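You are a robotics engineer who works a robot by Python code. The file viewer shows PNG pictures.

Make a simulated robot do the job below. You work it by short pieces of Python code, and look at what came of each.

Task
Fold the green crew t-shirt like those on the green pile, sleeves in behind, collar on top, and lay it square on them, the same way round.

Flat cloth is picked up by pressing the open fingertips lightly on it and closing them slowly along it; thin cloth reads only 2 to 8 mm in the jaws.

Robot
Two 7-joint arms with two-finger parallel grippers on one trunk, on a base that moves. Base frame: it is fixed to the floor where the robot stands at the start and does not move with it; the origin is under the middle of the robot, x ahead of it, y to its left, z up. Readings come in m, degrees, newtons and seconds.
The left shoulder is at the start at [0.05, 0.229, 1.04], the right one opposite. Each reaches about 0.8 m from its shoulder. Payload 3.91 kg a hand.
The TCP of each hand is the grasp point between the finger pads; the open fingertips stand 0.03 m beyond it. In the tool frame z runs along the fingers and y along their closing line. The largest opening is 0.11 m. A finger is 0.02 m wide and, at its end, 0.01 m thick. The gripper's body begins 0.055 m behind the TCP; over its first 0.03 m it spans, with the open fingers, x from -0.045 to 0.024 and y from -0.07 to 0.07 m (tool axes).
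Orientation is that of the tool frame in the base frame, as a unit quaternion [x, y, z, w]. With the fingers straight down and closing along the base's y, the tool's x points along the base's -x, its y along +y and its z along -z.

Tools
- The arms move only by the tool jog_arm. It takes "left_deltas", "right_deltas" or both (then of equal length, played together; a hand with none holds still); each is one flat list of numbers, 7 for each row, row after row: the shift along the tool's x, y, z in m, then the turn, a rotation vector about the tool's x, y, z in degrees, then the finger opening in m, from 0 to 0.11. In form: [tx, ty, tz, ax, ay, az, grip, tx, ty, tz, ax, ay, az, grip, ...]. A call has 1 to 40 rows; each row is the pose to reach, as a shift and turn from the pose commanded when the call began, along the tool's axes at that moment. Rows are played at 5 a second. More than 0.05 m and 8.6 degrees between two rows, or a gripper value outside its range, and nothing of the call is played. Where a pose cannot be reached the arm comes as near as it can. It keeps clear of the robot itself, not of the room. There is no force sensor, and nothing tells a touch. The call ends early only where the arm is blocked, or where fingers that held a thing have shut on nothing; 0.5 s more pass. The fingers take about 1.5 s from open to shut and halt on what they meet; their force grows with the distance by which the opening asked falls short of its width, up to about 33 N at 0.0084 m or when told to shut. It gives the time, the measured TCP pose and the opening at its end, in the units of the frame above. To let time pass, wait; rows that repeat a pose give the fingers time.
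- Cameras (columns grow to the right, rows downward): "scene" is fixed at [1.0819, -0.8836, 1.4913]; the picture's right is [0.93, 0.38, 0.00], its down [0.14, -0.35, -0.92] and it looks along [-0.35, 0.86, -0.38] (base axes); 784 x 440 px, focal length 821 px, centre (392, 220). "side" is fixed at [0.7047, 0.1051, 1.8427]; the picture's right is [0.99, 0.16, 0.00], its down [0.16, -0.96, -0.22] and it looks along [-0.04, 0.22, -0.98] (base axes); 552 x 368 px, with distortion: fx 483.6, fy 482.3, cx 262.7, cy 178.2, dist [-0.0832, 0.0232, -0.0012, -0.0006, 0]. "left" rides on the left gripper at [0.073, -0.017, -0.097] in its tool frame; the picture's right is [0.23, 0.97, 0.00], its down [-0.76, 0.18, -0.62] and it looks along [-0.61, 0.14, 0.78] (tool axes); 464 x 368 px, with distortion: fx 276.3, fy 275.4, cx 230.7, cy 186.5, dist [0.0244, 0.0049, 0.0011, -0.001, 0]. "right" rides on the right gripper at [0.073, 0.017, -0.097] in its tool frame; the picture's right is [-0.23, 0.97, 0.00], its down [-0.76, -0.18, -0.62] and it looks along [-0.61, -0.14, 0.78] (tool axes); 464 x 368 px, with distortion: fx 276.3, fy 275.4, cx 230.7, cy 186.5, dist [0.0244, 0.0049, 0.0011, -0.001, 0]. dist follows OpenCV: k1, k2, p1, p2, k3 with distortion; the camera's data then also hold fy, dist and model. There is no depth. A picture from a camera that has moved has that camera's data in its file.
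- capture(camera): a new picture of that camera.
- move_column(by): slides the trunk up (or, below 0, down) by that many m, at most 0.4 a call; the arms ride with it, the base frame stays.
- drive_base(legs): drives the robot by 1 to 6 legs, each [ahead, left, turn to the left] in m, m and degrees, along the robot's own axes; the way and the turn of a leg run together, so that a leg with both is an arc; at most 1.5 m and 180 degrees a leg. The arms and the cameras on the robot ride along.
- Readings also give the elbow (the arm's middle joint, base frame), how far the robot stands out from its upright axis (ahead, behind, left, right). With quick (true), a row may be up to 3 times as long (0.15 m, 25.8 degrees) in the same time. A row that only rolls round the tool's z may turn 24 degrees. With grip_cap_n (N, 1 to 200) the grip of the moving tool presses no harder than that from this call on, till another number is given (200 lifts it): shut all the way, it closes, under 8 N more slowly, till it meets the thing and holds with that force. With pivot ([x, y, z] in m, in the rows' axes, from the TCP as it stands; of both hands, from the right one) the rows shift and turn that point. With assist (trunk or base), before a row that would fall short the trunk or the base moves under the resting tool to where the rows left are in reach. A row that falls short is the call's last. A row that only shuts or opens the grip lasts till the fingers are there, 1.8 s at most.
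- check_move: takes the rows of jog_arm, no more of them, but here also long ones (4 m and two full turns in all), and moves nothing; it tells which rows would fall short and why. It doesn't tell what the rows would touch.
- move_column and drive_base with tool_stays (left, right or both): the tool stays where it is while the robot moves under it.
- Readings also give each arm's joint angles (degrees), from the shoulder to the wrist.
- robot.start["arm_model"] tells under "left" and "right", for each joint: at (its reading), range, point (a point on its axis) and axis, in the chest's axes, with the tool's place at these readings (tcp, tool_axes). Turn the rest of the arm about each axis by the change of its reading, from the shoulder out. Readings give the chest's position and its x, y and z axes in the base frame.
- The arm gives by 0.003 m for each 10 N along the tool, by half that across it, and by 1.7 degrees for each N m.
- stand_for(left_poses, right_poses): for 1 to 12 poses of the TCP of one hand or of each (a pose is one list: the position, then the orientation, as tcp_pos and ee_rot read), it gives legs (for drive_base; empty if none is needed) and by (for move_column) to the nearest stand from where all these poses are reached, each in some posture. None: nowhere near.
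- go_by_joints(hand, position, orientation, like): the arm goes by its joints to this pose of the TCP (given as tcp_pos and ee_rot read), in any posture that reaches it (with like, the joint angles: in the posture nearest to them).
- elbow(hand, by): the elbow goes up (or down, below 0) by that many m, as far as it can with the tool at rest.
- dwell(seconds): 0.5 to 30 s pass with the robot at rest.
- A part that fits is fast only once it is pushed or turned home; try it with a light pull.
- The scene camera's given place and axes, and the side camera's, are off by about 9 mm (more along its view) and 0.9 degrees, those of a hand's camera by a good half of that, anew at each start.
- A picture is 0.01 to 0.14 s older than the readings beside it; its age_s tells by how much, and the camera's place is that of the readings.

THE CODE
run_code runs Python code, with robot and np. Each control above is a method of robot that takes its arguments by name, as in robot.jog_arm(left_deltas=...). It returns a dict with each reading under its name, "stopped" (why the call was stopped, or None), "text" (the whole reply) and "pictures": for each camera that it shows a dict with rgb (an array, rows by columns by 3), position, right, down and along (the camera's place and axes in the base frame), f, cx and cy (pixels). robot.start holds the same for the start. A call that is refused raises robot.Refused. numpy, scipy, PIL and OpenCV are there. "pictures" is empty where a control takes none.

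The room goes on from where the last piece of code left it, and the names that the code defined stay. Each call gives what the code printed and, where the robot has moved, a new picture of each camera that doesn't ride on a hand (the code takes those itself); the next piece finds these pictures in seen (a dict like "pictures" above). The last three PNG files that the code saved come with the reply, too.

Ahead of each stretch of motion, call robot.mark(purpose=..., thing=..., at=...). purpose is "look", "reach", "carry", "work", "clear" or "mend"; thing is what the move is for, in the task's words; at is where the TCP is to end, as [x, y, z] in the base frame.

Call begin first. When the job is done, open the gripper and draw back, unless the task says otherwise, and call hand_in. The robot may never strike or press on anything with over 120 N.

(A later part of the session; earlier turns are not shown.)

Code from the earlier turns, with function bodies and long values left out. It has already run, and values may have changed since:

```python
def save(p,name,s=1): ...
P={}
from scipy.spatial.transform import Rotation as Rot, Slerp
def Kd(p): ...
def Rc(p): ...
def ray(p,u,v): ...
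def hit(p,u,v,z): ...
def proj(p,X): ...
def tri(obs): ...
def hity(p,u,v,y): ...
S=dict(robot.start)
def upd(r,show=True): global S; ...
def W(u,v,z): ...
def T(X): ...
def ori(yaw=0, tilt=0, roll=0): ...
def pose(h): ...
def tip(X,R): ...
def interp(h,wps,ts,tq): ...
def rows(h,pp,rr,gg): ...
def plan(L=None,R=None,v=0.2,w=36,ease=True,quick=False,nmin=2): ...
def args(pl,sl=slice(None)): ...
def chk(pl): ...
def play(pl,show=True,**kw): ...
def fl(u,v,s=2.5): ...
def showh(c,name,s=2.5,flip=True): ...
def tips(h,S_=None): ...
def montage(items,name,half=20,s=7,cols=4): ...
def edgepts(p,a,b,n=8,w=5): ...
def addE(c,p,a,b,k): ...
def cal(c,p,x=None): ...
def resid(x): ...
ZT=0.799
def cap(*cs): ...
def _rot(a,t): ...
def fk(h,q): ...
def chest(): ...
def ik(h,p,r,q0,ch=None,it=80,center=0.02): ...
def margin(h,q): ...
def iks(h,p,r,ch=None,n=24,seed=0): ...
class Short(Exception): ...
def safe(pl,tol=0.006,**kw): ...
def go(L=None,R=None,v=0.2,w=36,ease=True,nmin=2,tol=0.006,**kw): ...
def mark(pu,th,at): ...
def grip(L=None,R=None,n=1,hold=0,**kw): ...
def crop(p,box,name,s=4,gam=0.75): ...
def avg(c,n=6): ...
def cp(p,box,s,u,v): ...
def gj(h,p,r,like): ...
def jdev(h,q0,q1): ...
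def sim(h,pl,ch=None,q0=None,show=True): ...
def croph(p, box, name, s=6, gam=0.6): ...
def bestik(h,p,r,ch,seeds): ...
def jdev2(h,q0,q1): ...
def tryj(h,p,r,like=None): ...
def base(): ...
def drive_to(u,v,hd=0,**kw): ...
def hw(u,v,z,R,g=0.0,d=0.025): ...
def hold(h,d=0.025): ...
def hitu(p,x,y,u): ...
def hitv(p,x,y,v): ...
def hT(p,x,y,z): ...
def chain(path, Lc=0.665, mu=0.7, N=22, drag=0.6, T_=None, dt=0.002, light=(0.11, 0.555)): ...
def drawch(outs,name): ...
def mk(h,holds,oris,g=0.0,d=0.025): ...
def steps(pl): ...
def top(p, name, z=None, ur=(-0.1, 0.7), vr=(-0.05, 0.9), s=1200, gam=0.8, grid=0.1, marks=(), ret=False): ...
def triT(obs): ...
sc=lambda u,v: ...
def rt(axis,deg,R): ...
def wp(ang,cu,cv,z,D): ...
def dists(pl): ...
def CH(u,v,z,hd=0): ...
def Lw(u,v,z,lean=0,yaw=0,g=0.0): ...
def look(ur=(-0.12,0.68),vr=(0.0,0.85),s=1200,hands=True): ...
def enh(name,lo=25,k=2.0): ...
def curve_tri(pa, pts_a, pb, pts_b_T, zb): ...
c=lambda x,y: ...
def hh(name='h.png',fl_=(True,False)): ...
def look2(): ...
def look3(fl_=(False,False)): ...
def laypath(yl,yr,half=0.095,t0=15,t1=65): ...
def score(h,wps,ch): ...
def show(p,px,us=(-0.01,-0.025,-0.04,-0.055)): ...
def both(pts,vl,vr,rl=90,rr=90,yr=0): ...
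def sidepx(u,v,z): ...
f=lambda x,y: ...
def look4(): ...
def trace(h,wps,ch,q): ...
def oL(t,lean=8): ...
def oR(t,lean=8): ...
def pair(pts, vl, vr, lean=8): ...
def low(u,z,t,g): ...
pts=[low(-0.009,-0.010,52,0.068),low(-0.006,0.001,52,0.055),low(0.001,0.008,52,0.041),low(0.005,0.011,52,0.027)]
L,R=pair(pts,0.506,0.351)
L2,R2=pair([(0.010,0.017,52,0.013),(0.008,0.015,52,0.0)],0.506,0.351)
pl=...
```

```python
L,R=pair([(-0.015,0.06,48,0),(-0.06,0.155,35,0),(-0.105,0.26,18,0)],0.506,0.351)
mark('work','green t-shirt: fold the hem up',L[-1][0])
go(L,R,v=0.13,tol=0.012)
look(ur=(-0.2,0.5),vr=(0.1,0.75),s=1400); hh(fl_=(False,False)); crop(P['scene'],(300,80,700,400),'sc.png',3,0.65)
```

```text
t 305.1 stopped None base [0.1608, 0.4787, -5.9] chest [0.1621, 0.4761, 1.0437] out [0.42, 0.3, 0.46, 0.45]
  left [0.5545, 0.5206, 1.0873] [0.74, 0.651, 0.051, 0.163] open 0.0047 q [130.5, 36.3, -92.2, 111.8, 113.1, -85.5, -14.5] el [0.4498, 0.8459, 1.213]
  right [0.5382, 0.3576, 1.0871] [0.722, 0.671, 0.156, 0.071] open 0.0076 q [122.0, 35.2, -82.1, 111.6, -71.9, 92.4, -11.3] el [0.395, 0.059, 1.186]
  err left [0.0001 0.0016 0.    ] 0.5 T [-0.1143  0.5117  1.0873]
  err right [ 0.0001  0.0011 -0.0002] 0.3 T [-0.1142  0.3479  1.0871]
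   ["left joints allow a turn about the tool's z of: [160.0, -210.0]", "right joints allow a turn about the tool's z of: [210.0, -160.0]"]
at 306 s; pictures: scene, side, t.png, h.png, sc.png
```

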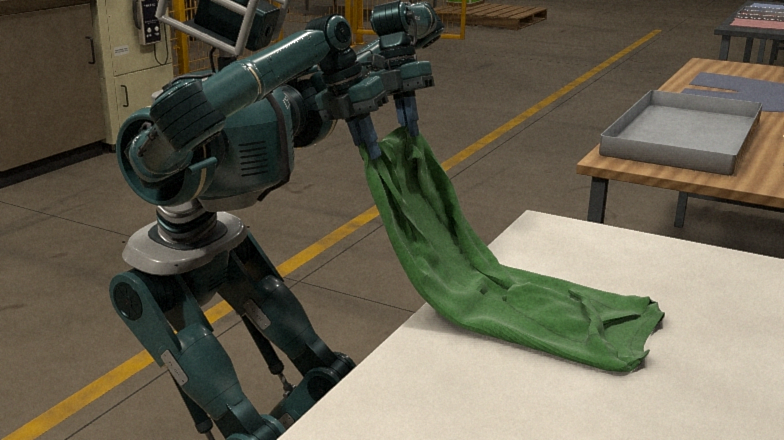

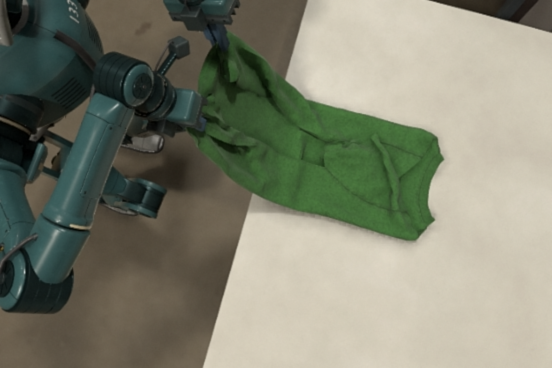

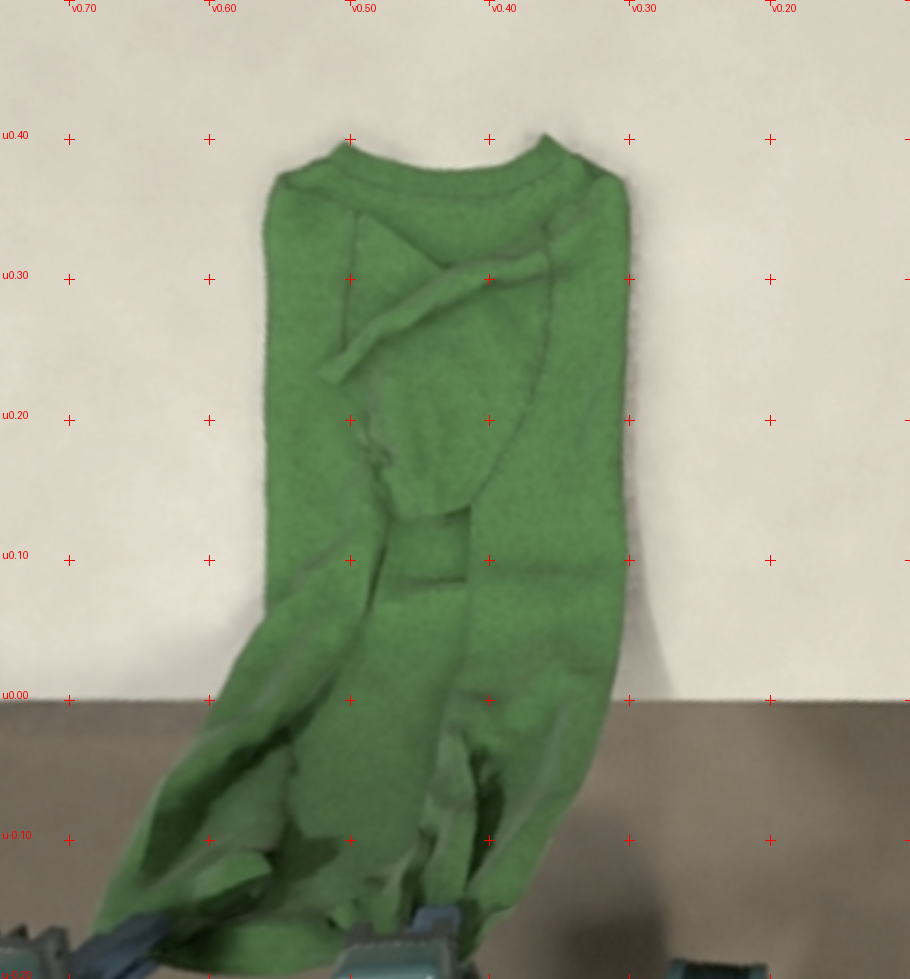

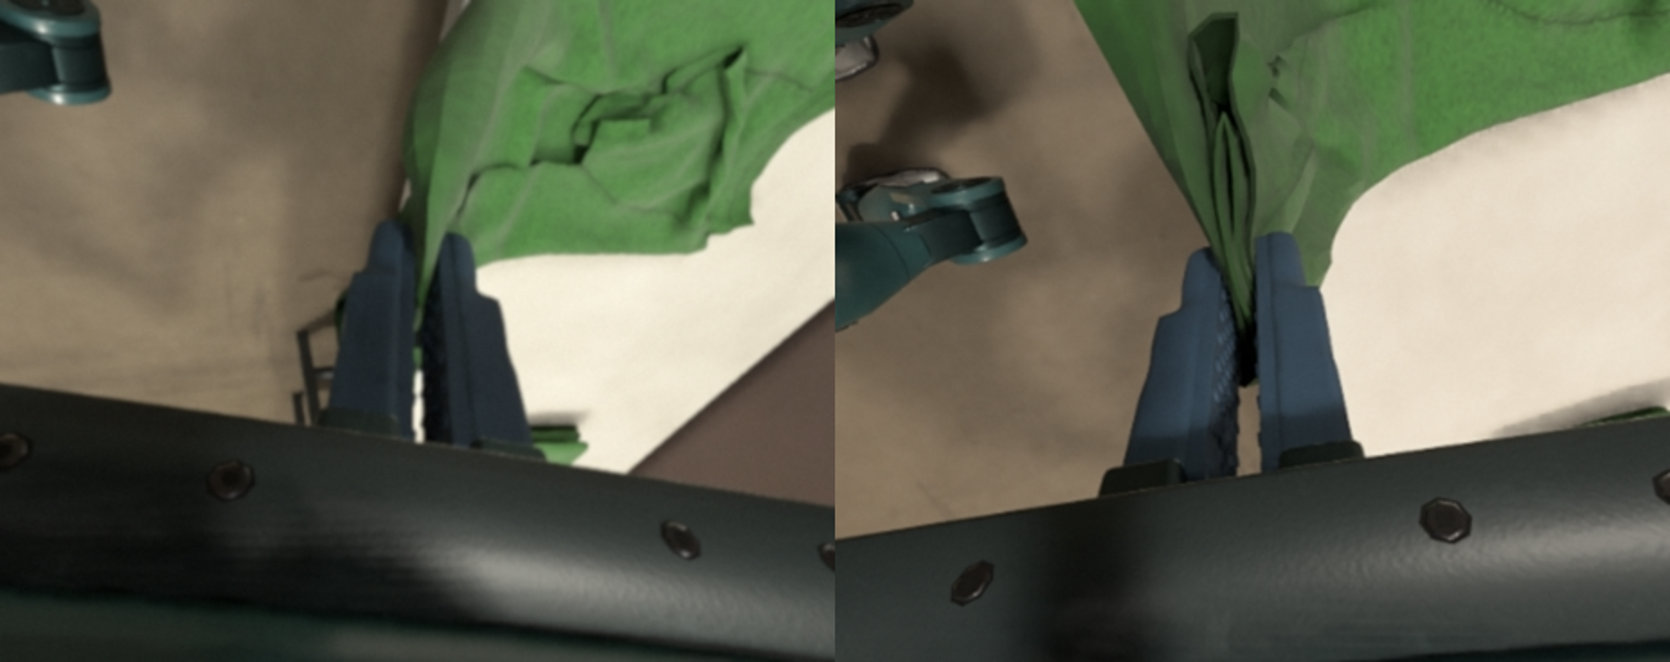

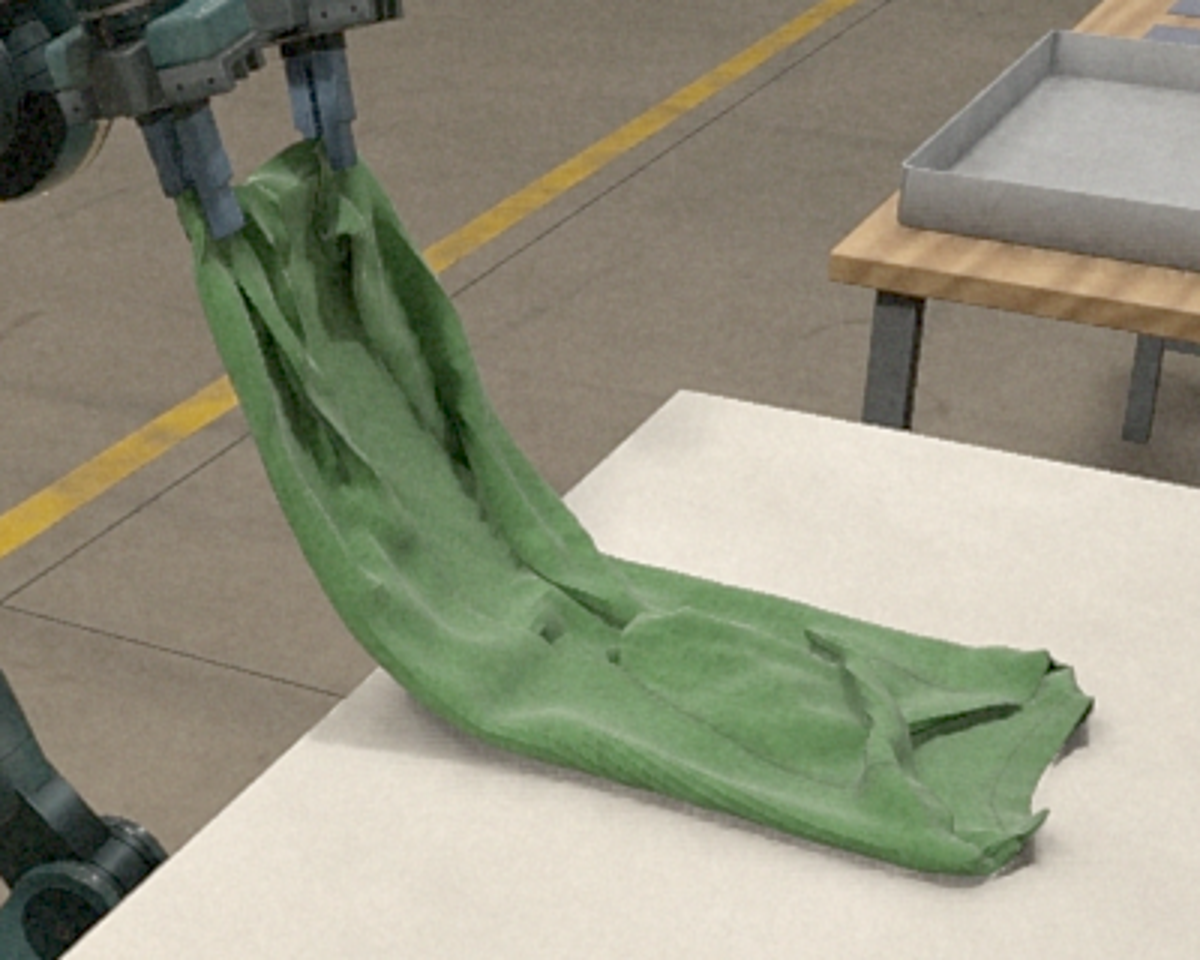

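```python
mark('work','green t-shirt: fold the hem onto the shoulders',W(0.19,0.506,ZT+0.29))
drive_to(-0.205,0.428,0)
print(hold('left',.03),hold('right',.03))
look(ur=(-0.1,0.5),vr=(0.1,0.75),s=1400); hh(fl_=(False,False)); crop(P['scene'],(370,80,770,400),'sc.png',3,0.65)
```

```text
t 308.3 stopped None base [0.4502, 0.4461, -5.5] chest [0.4555, 0.4469, 1.0437] out [0.42, 0.3, 0.46, 0.45]
  left [0.848, 0.4919, 1.0864] [0.739, 0.651, 0.051, 0.163] open 0.0047 q [130.5, 36.3, -92.2, 111.9, 113.1, -85.5, -14.4] el [0.743, 0.817, 1.213]
  right [0.8317, 0.3292, 1.0872] [0.722, 0.671, 0.153, 0.07] open 0.0076 q [122.0, 34.9, -82.2, 111.3, -71.6, 92.7, -11.4] el [0.689, 0.031, 1.1869]
base now (array([-0.2054,  0.4285,  1.0437]), np.float64(0.05418380354230849))
[0.1898 0.5081 1.0582] [0.1897 0.353  1.0589]
at 309 s; pictures: scene, side, t.png, h.png, sc.png
```

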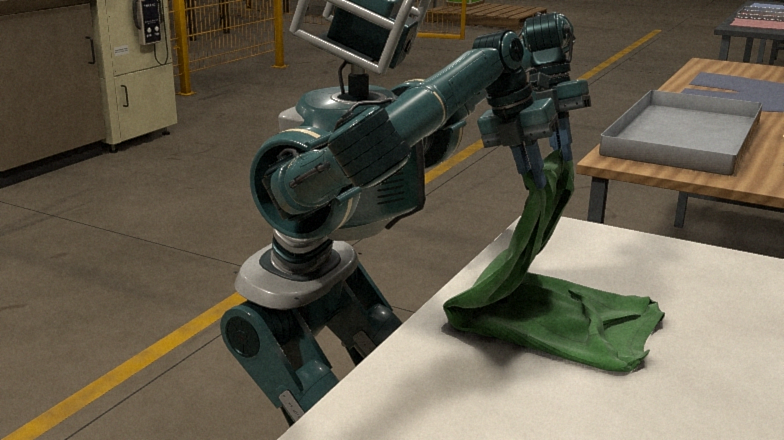

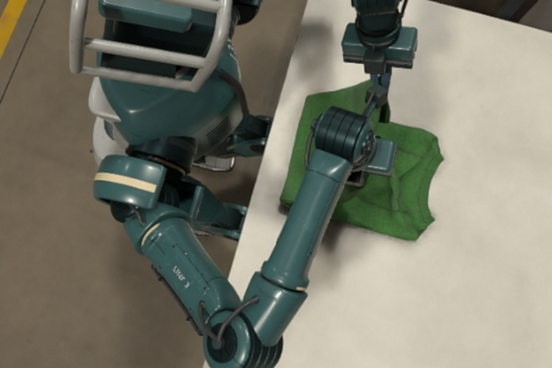

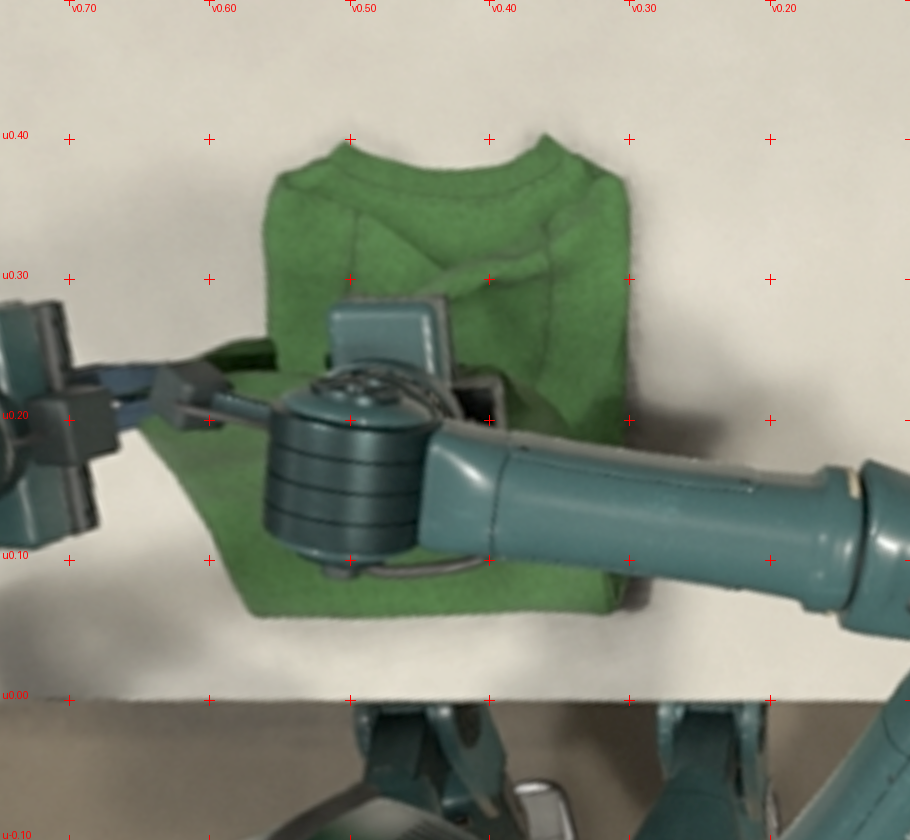

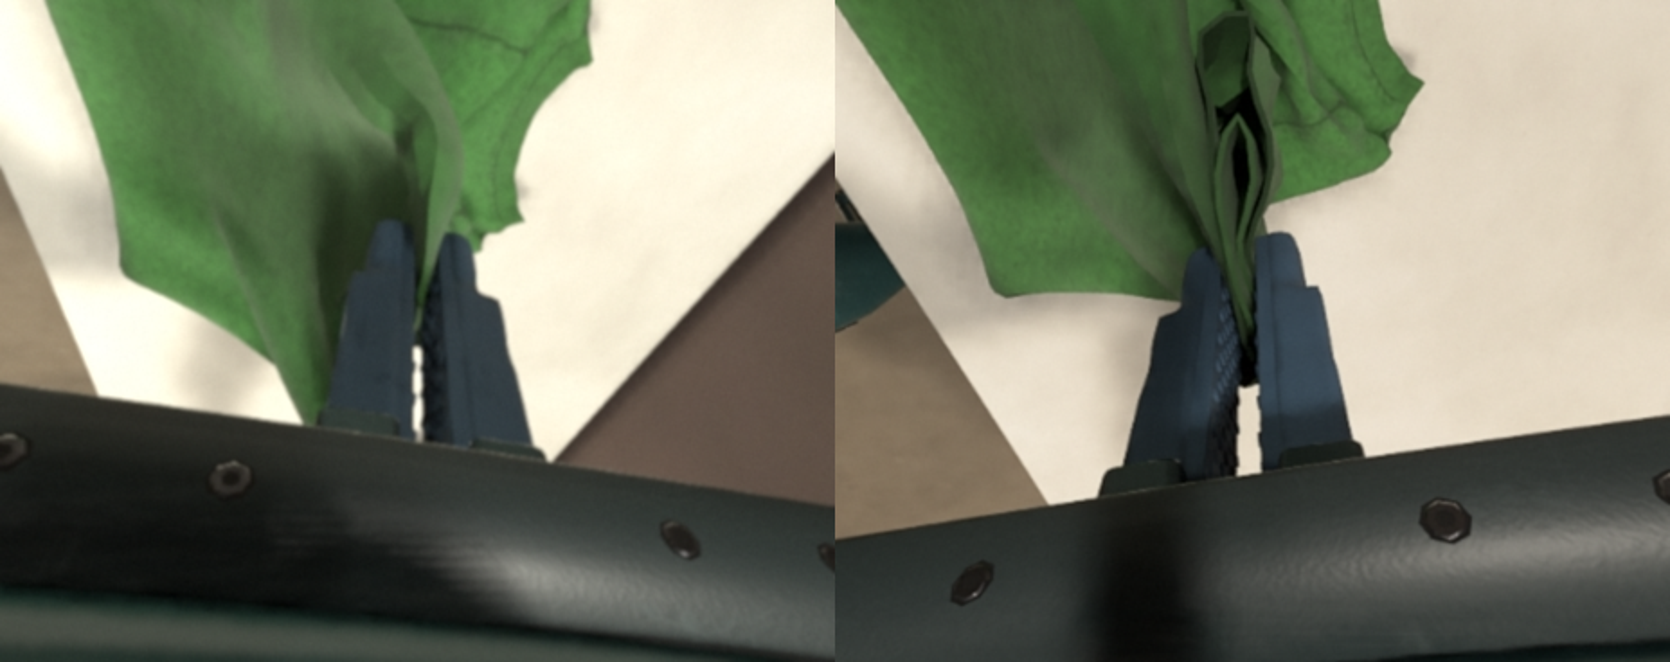

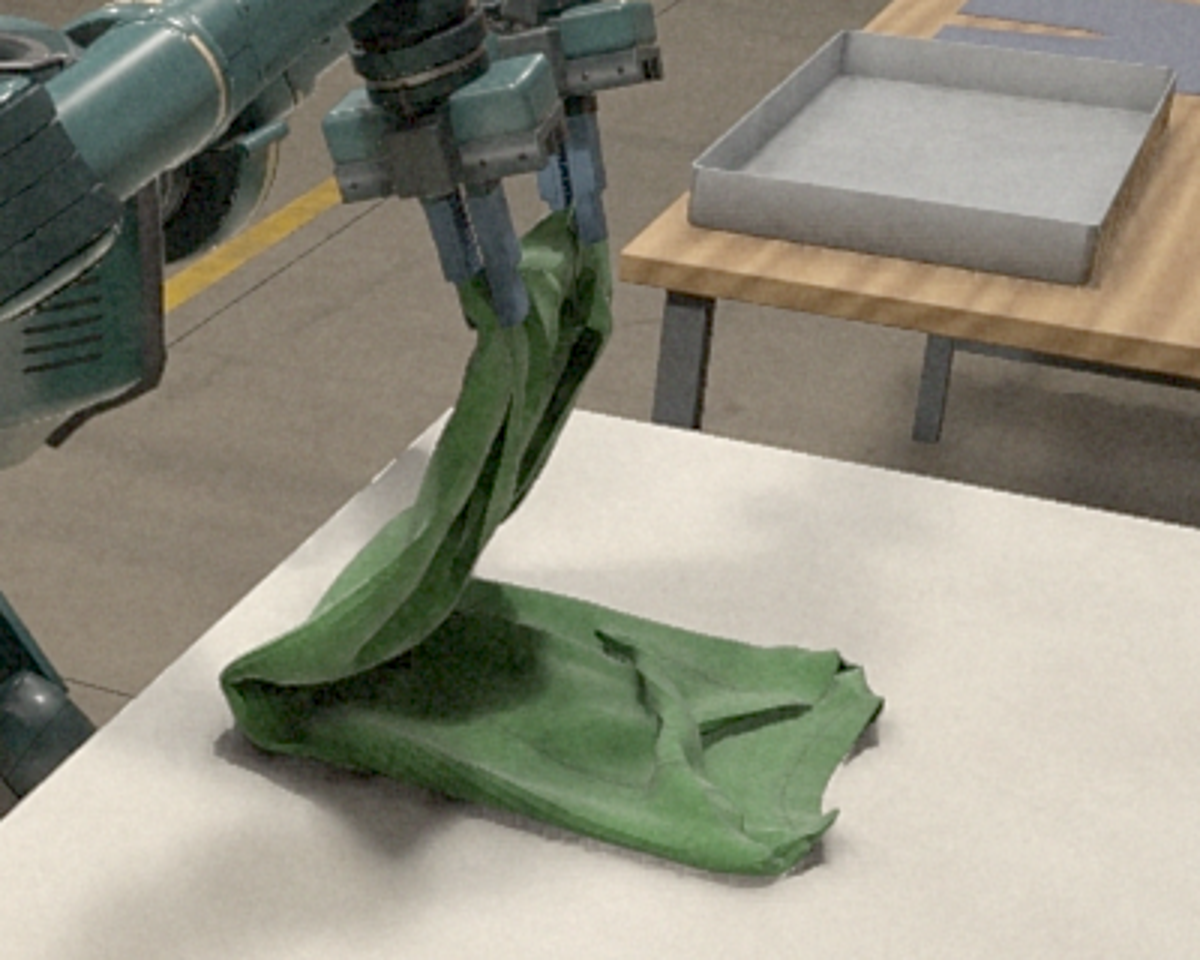

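```python
L,R=pair([(0.228,0.21,8,0),(0.272,0.15,-3,0),(0.308,0.09,-13,0),(0.328,0.05,-19,0),(0.332,0.038,-20,0)],0.5065,0.3495,lean=[8,8,7,6,6])
mark('work','green t-shirt: fold the hem onto the shoulders',L[-1][0])
go(L,R,v=0.13,tol=0.012)
look(ur=(-0.05,0.5),vr=(0.1,0.75),s=1400); hh(fl_=(False,False)); crop(P['scene'],(420,220,720,400),'sc.png',4,0.65)
```

```text
t 311.9 stopped None base [0.4545, 0.4484, -5.5] chest [0.4558, 0.4468, 1.0432] out [0.67, 0.3, 0.33, 0.33]
  left [1.0079, 0.4723, 0.8665] [0.723, 0.666, -0.154, -0.094] open 0.0047 q [95.4, 9.2, -103.5, 46.5, 119.2, -97.3, -52.8] el [0.8381, 0.6691, 1.0681]
  right [0.9921, 0.3104, 0.8653] [0.737, 0.652, -0.076, -0.162] open 0.0076 q [91.8, 10.5, -94.4, 47.3, -69.1, 100.1, -50.8] el [0.7859, 0.1471, 1.051]
  err left [-0.0006 -0.0006  0.0015] 0.1 T [0.3417 0.509  0.8665]
  err right [-0.0001 -0.0001  0.0003] 0.4 T [0.3421 0.3463 0.8653]
   ["left joints allow a turn about the tool's z of: [120.0, -230.0]", "right joints allow a turn about the tool's z of: [230.0, -120.0]"]
at 312 s; pictures: scene, side, t.png, h.png, sc.png
```

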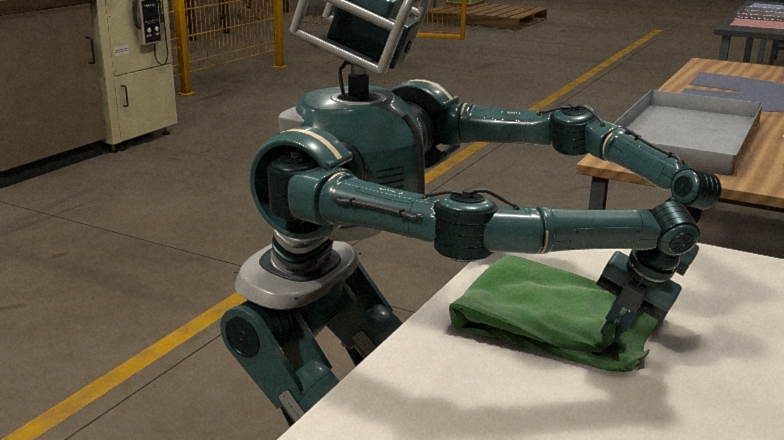

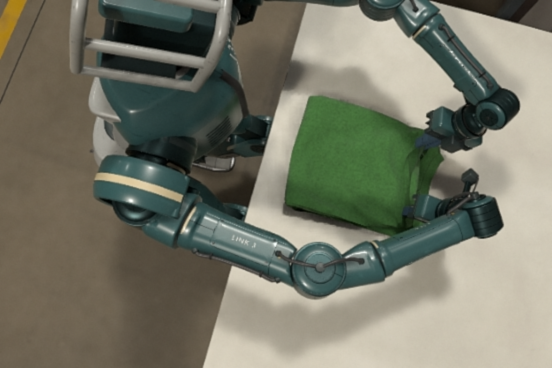

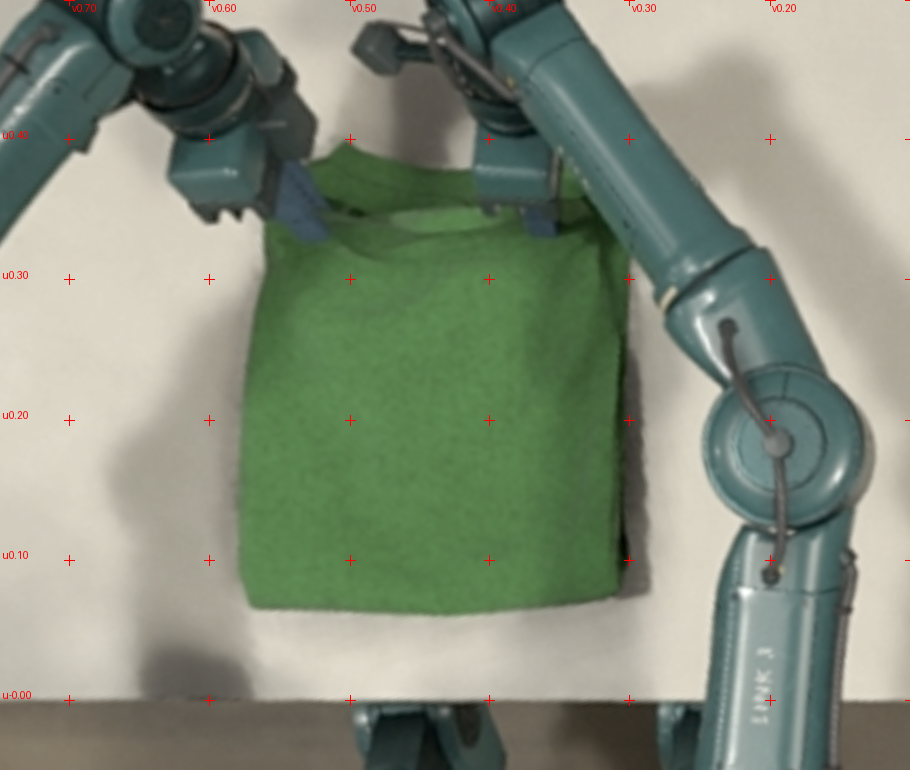

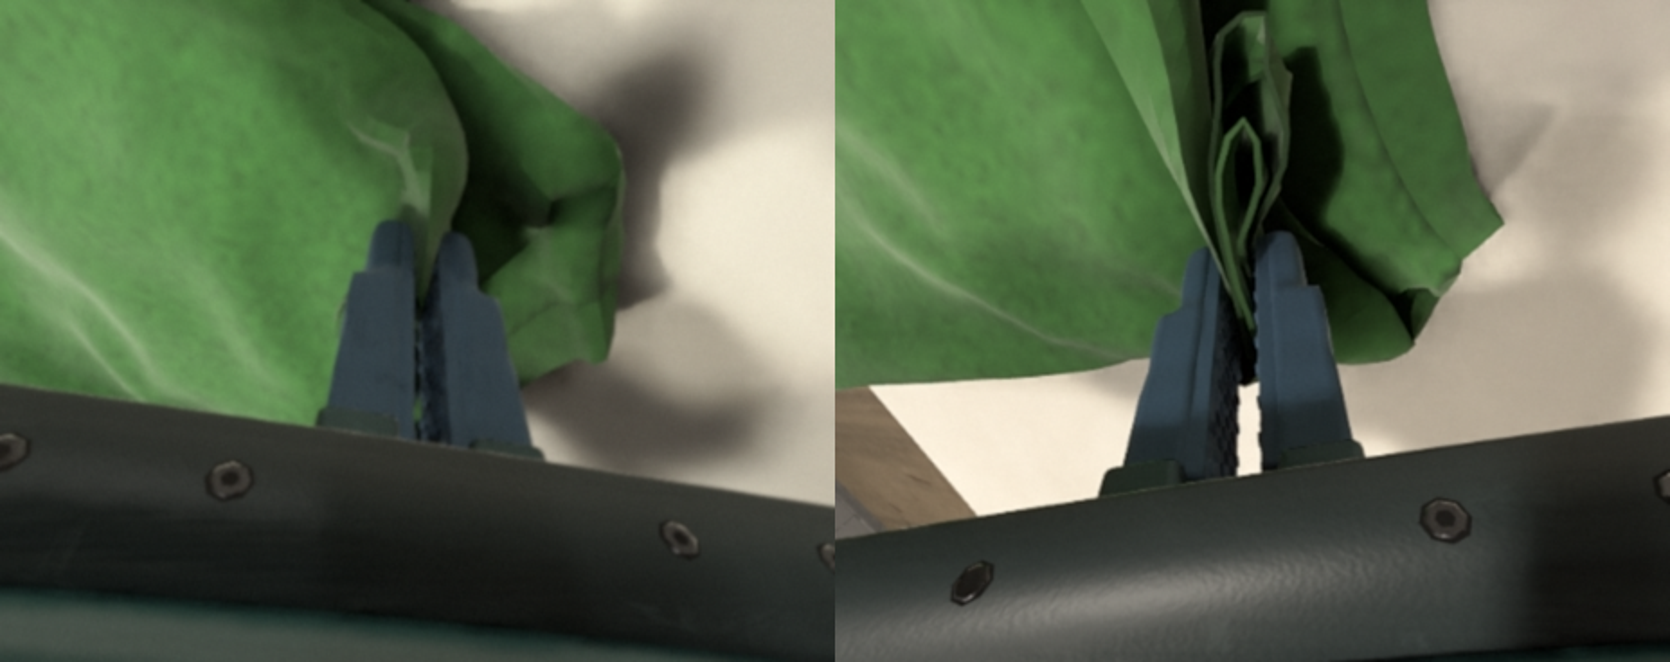

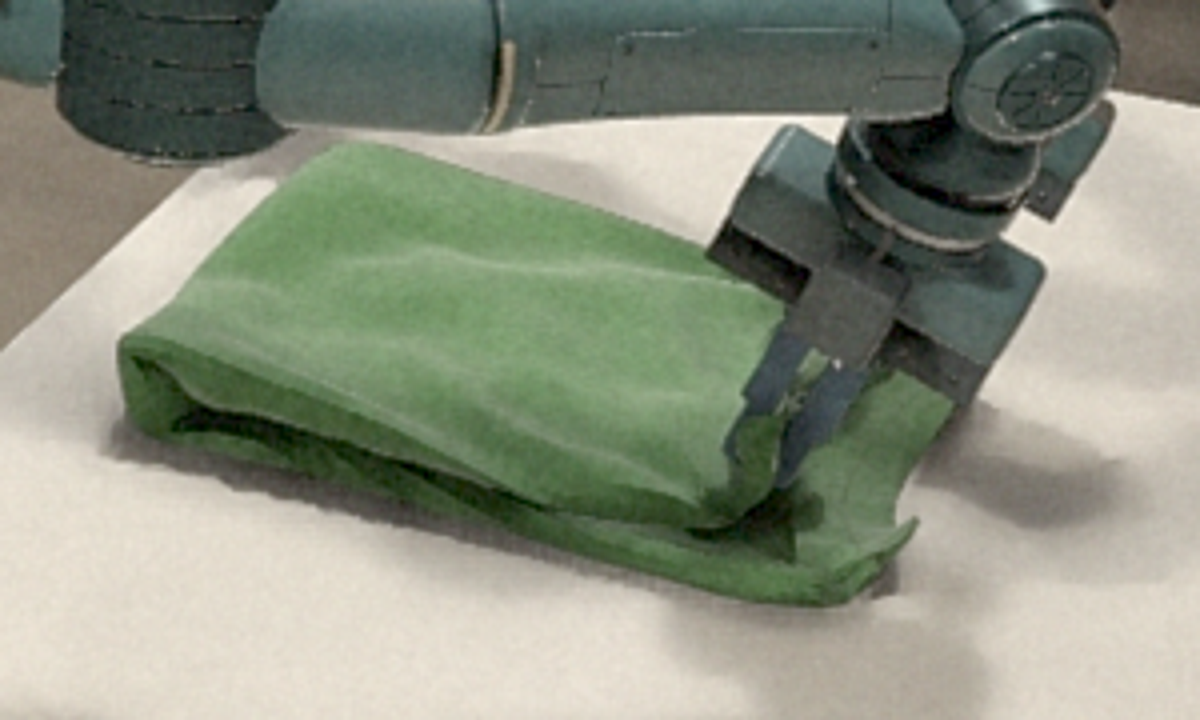

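```python
L,R=pair([(0.345,0.042,-20,0.035),(0.364,0.054,-19,0.07),(0.372,0.058,-19,0.08)],[0.507,0.513,0.519],[0.349,0.343,0.337],lean=[6,4,2])
pl=plan(L,R,v=0.05); chk(pl); _=sim('left',pl); _=sim('right',pl)
L_,R_=pair([(0.372,0.02,-19,0.08),(0.365,0.006,-15,0.0)],0.519,0.337,lean=0)
trace('left',L_,None,S['left_joint angles']); trace('right',R_,None,S['right_joint angles']);
```

```text
check 5 rows: every row is in reach
0 [  93.    8.  -97.   43.  113. -100.  -54.] 0.0 0.0 [0.84 0.66 1.06]
4 [  92.   -9.  -88.    7.   96. -110.  -72.] 0.0016 0.2 [0.82 0.57 1.05]
0 [ 93.   9. -97.  43. -67. 100. -53.] 0.0 0.0 [0.79 0.16 1.06]
4 [ 93.  -9. -99.   8. -73. 109. -72.] 0.0011 0.1 [0.79 0.25 1.05]
   left [0.37 0.52 0.82] [  88.   -8.  -83.   11.   88. -107.  -70.] 0.0032 0.3 m 8.0 el [0.15 0.6  1.03]
   left [0.36 0.52 0.8 ] [  87.    3.  -90.   35.   96. -101.  -58.] 0.0 0.0 m 14.0 el [0.16 0.66 1.03]
   right [0.37 0.34 0.82] [ 89. -10. -93.   6. -82. 106. -73.] 0.0023 0.2 m 4.0 el [0.15 0.27 1.03]
   right [0.36 0.34 0.8 ] [ 87. -22. -92.   3. -91. 104. -98.] 0.0829 32.8 m 1.0 el [0.12 0.33 1.03]
at 312 s; pictures: scene, side
```

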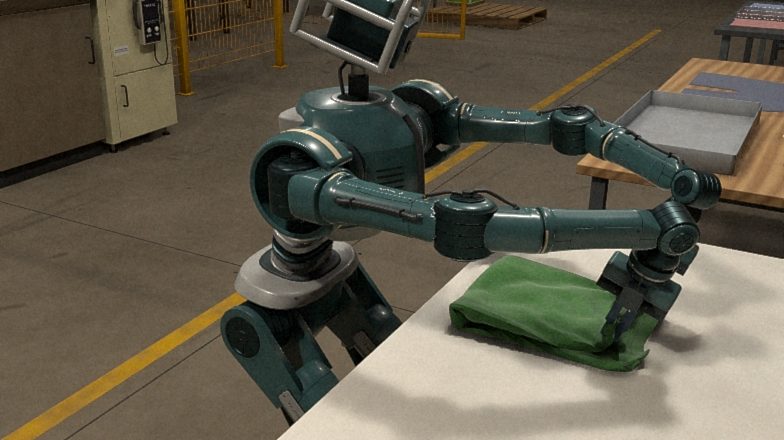

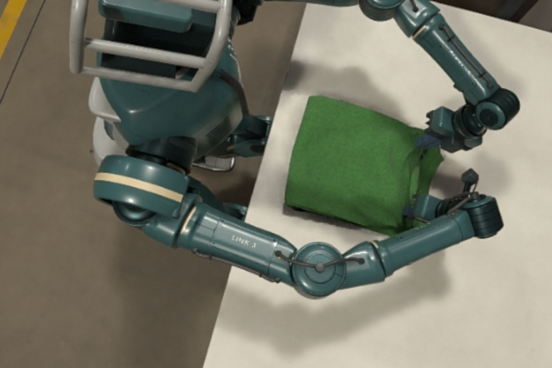

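```python
L,R=pair([(0.345,0.041,-18,0.035),(0.361,0.049,-14,0.068),(0.368,0.052,-11,0.08)],[0.507,0.513,0.519],[0.349,0.343,0.337],lean=[5,3,0])
mark('clear','hem of the green t-shirt',L[-1][0])
go(L,R,v=0.04,tol=0.01)
look(ur=(0.0,0.5),vr=(0.2,0.7),s=2000); hh(fl_=(False,False)); crop(P['scene'],(540,270,700,390),'sc.png',7,0.6)
```

```text
t 313.3 stopped None base [0.4545, 0.4484, -5.5] chest [0.4559, 0.4469, 1.0432] out [0.67, 0.3, 0.32, 0.31]
  left [1.0411, 0.4798, 0.8802] [0.739, 0.667, -0.065, -0.07] open 0.0803 q [98.1, 6.7, -105.3, 43.1, 112.3, -95.0, -55.4] el [0.836, 0.6558, 1.0811]
  right [1.0231, 0.2987, 0.8811] [0.737, 0.669, -0.066, -0.072] open 0.0796 q [95.1, 7.0, -97.3, 42.5, -75.3, 98.4, -54.7] el [0.789, 0.1651, 1.0679]
  err left [ 0.0003  0.0007 -0.0002] 0.2 T [0.374  0.5197 0.8802]
  err right [0.0005 0.0007 0.0007] 0.3 T [0.3741 0.3377 0.8811]
   ["left joints allow a turn about the tool's z of: [110.0, -230.0]", "right joints allow a turn about the tool's z of: [230.0, -110.0]"]
at 313 s; pictures: scene, side, t.png, h.png, sc.png
```

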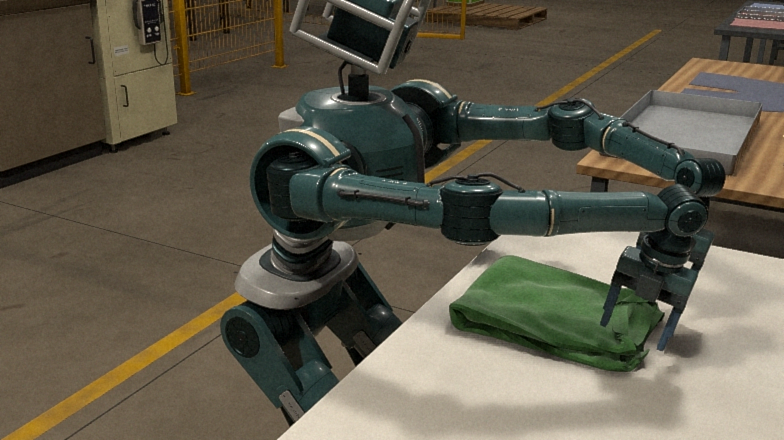

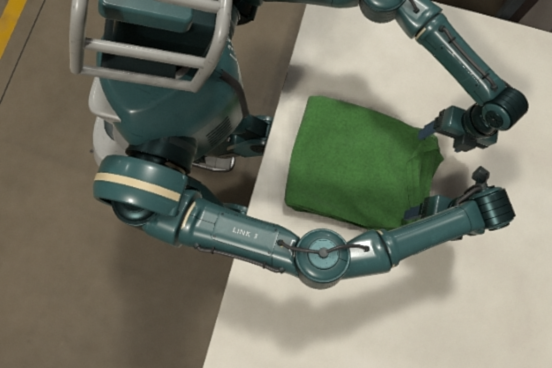

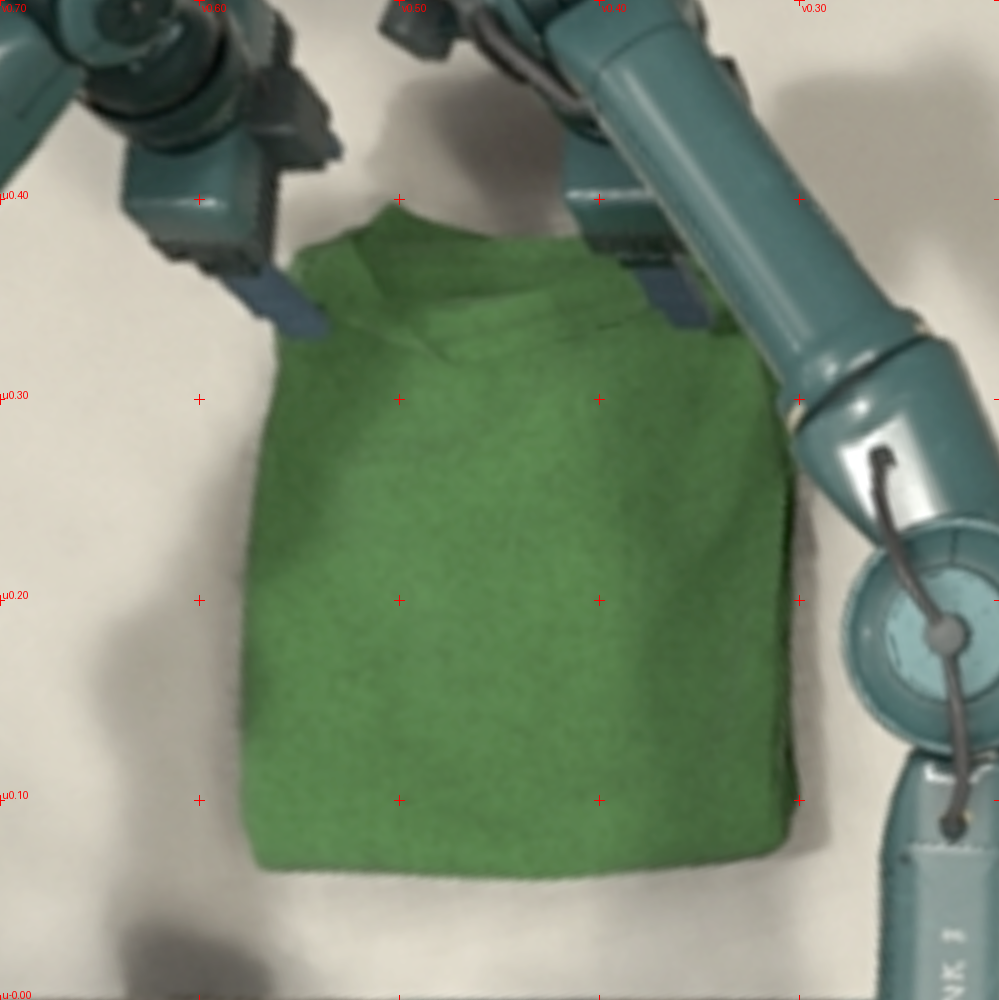

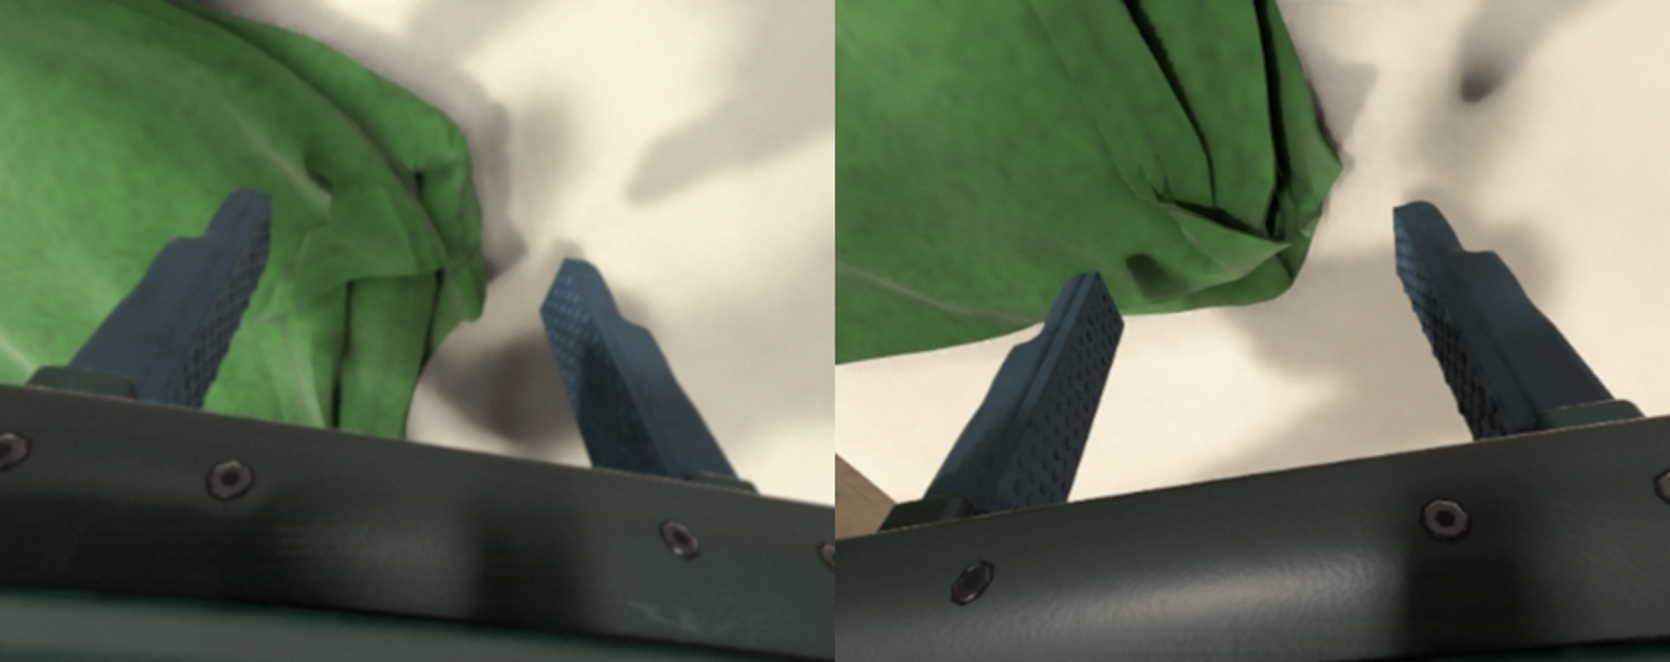

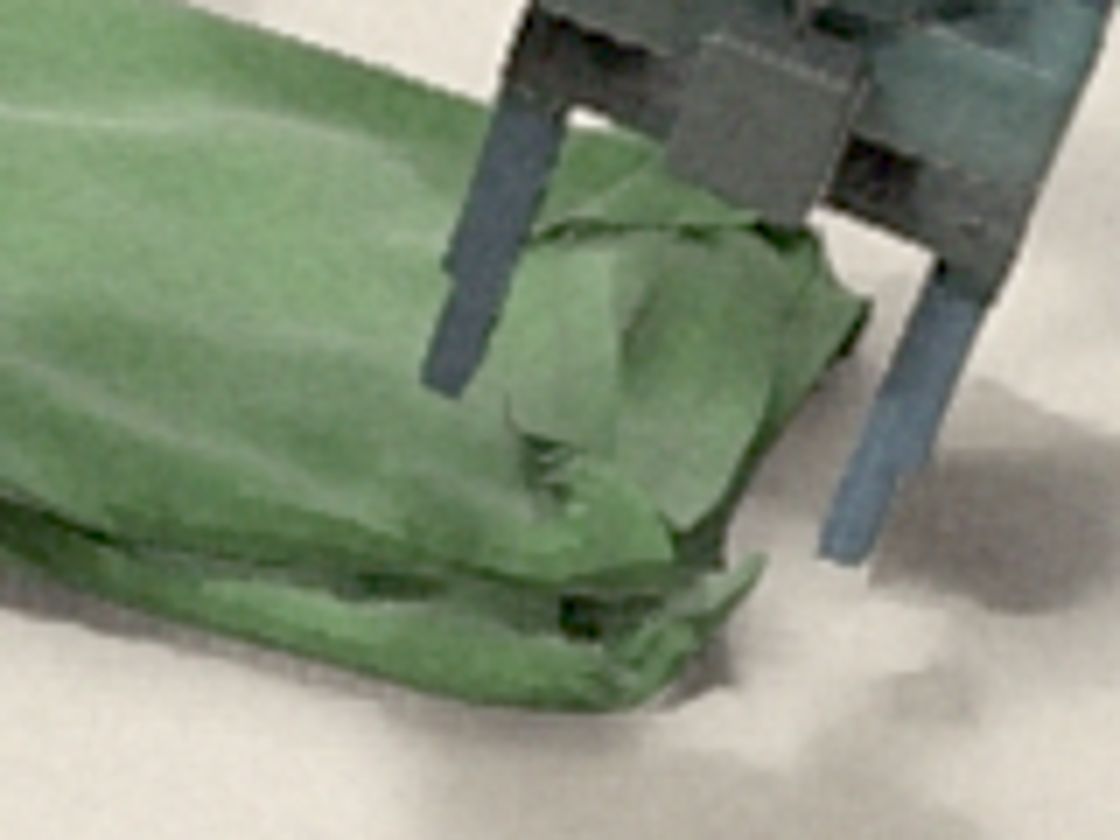

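```python
def nf(un,zf,t,g): return (un+np.cos(np.radians(t))*g/2,zf-np.sin(np.radians(t))*g/2,t,g)
L,R=pair([nf(0.335,0.025,-11,0.076),nf(0.337,0.0015,-11,0.072)],0.515,0.343,lean=0)
mark('reach','shoulder end of the folded green t-shirt',L[-1][0])
go(L,R,v=0.045,tol=0.012)
print(hold('left',.03)-[0,0,ZT],hold('right',.03)-[0,0,ZT], nf(0.337,0.0015,-11,0.072))
cap('left','right','scene','side'); hh(fl_=(False,False)); crop(P['scene'],(540,270,700,390),'sc.png',7,0.6)
```

```text
t 314.8 stopped None base [0.4544, 0.4484, -5.5] chest [0.4544, 0.4469, 1.0437] out [0.67, 0.3, 0.3, 0.3]
  left [1.0441, 0.4738, 0.8422] [0.736, 0.67, -0.061, -0.071] open 0.0724 q [94.6, 4.1, -108.3, 39.5, 112.6, -91.5, -56.6] el [0.8369, 0.6418, 1.062]
  right [1.0263, 0.3041, 0.8384] [0.737, 0.669, -0.066, -0.071] open 0.0734 q [90.9, 5.0, -98.4, 39.3, -76.8, 94.8, -56.1] el [0.791, 0.1759, 1.0449]
  err left [-0.0006 -0.0009  0.0054] 0.5 T [0.3776 0.5141 0.8422]
  err right [-0.0012  0.0006  0.0016] 0.3 T [0.3768 0.3434 0.8384]
   ["left joints allow a turn about the tool's z of: [110.0, -230.0]", "right joints allow a turn about the tool's z of: [230.0, -110.0]"]
[0.372  0.5142 0.0137] [0.371  0.3433 0.01  ] (np.float64(0.3723385786041159), np.float64(0.008369123833555613), -11, 0.072)
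at 315 s; pictures: scene, side, h.png, sc.png
```

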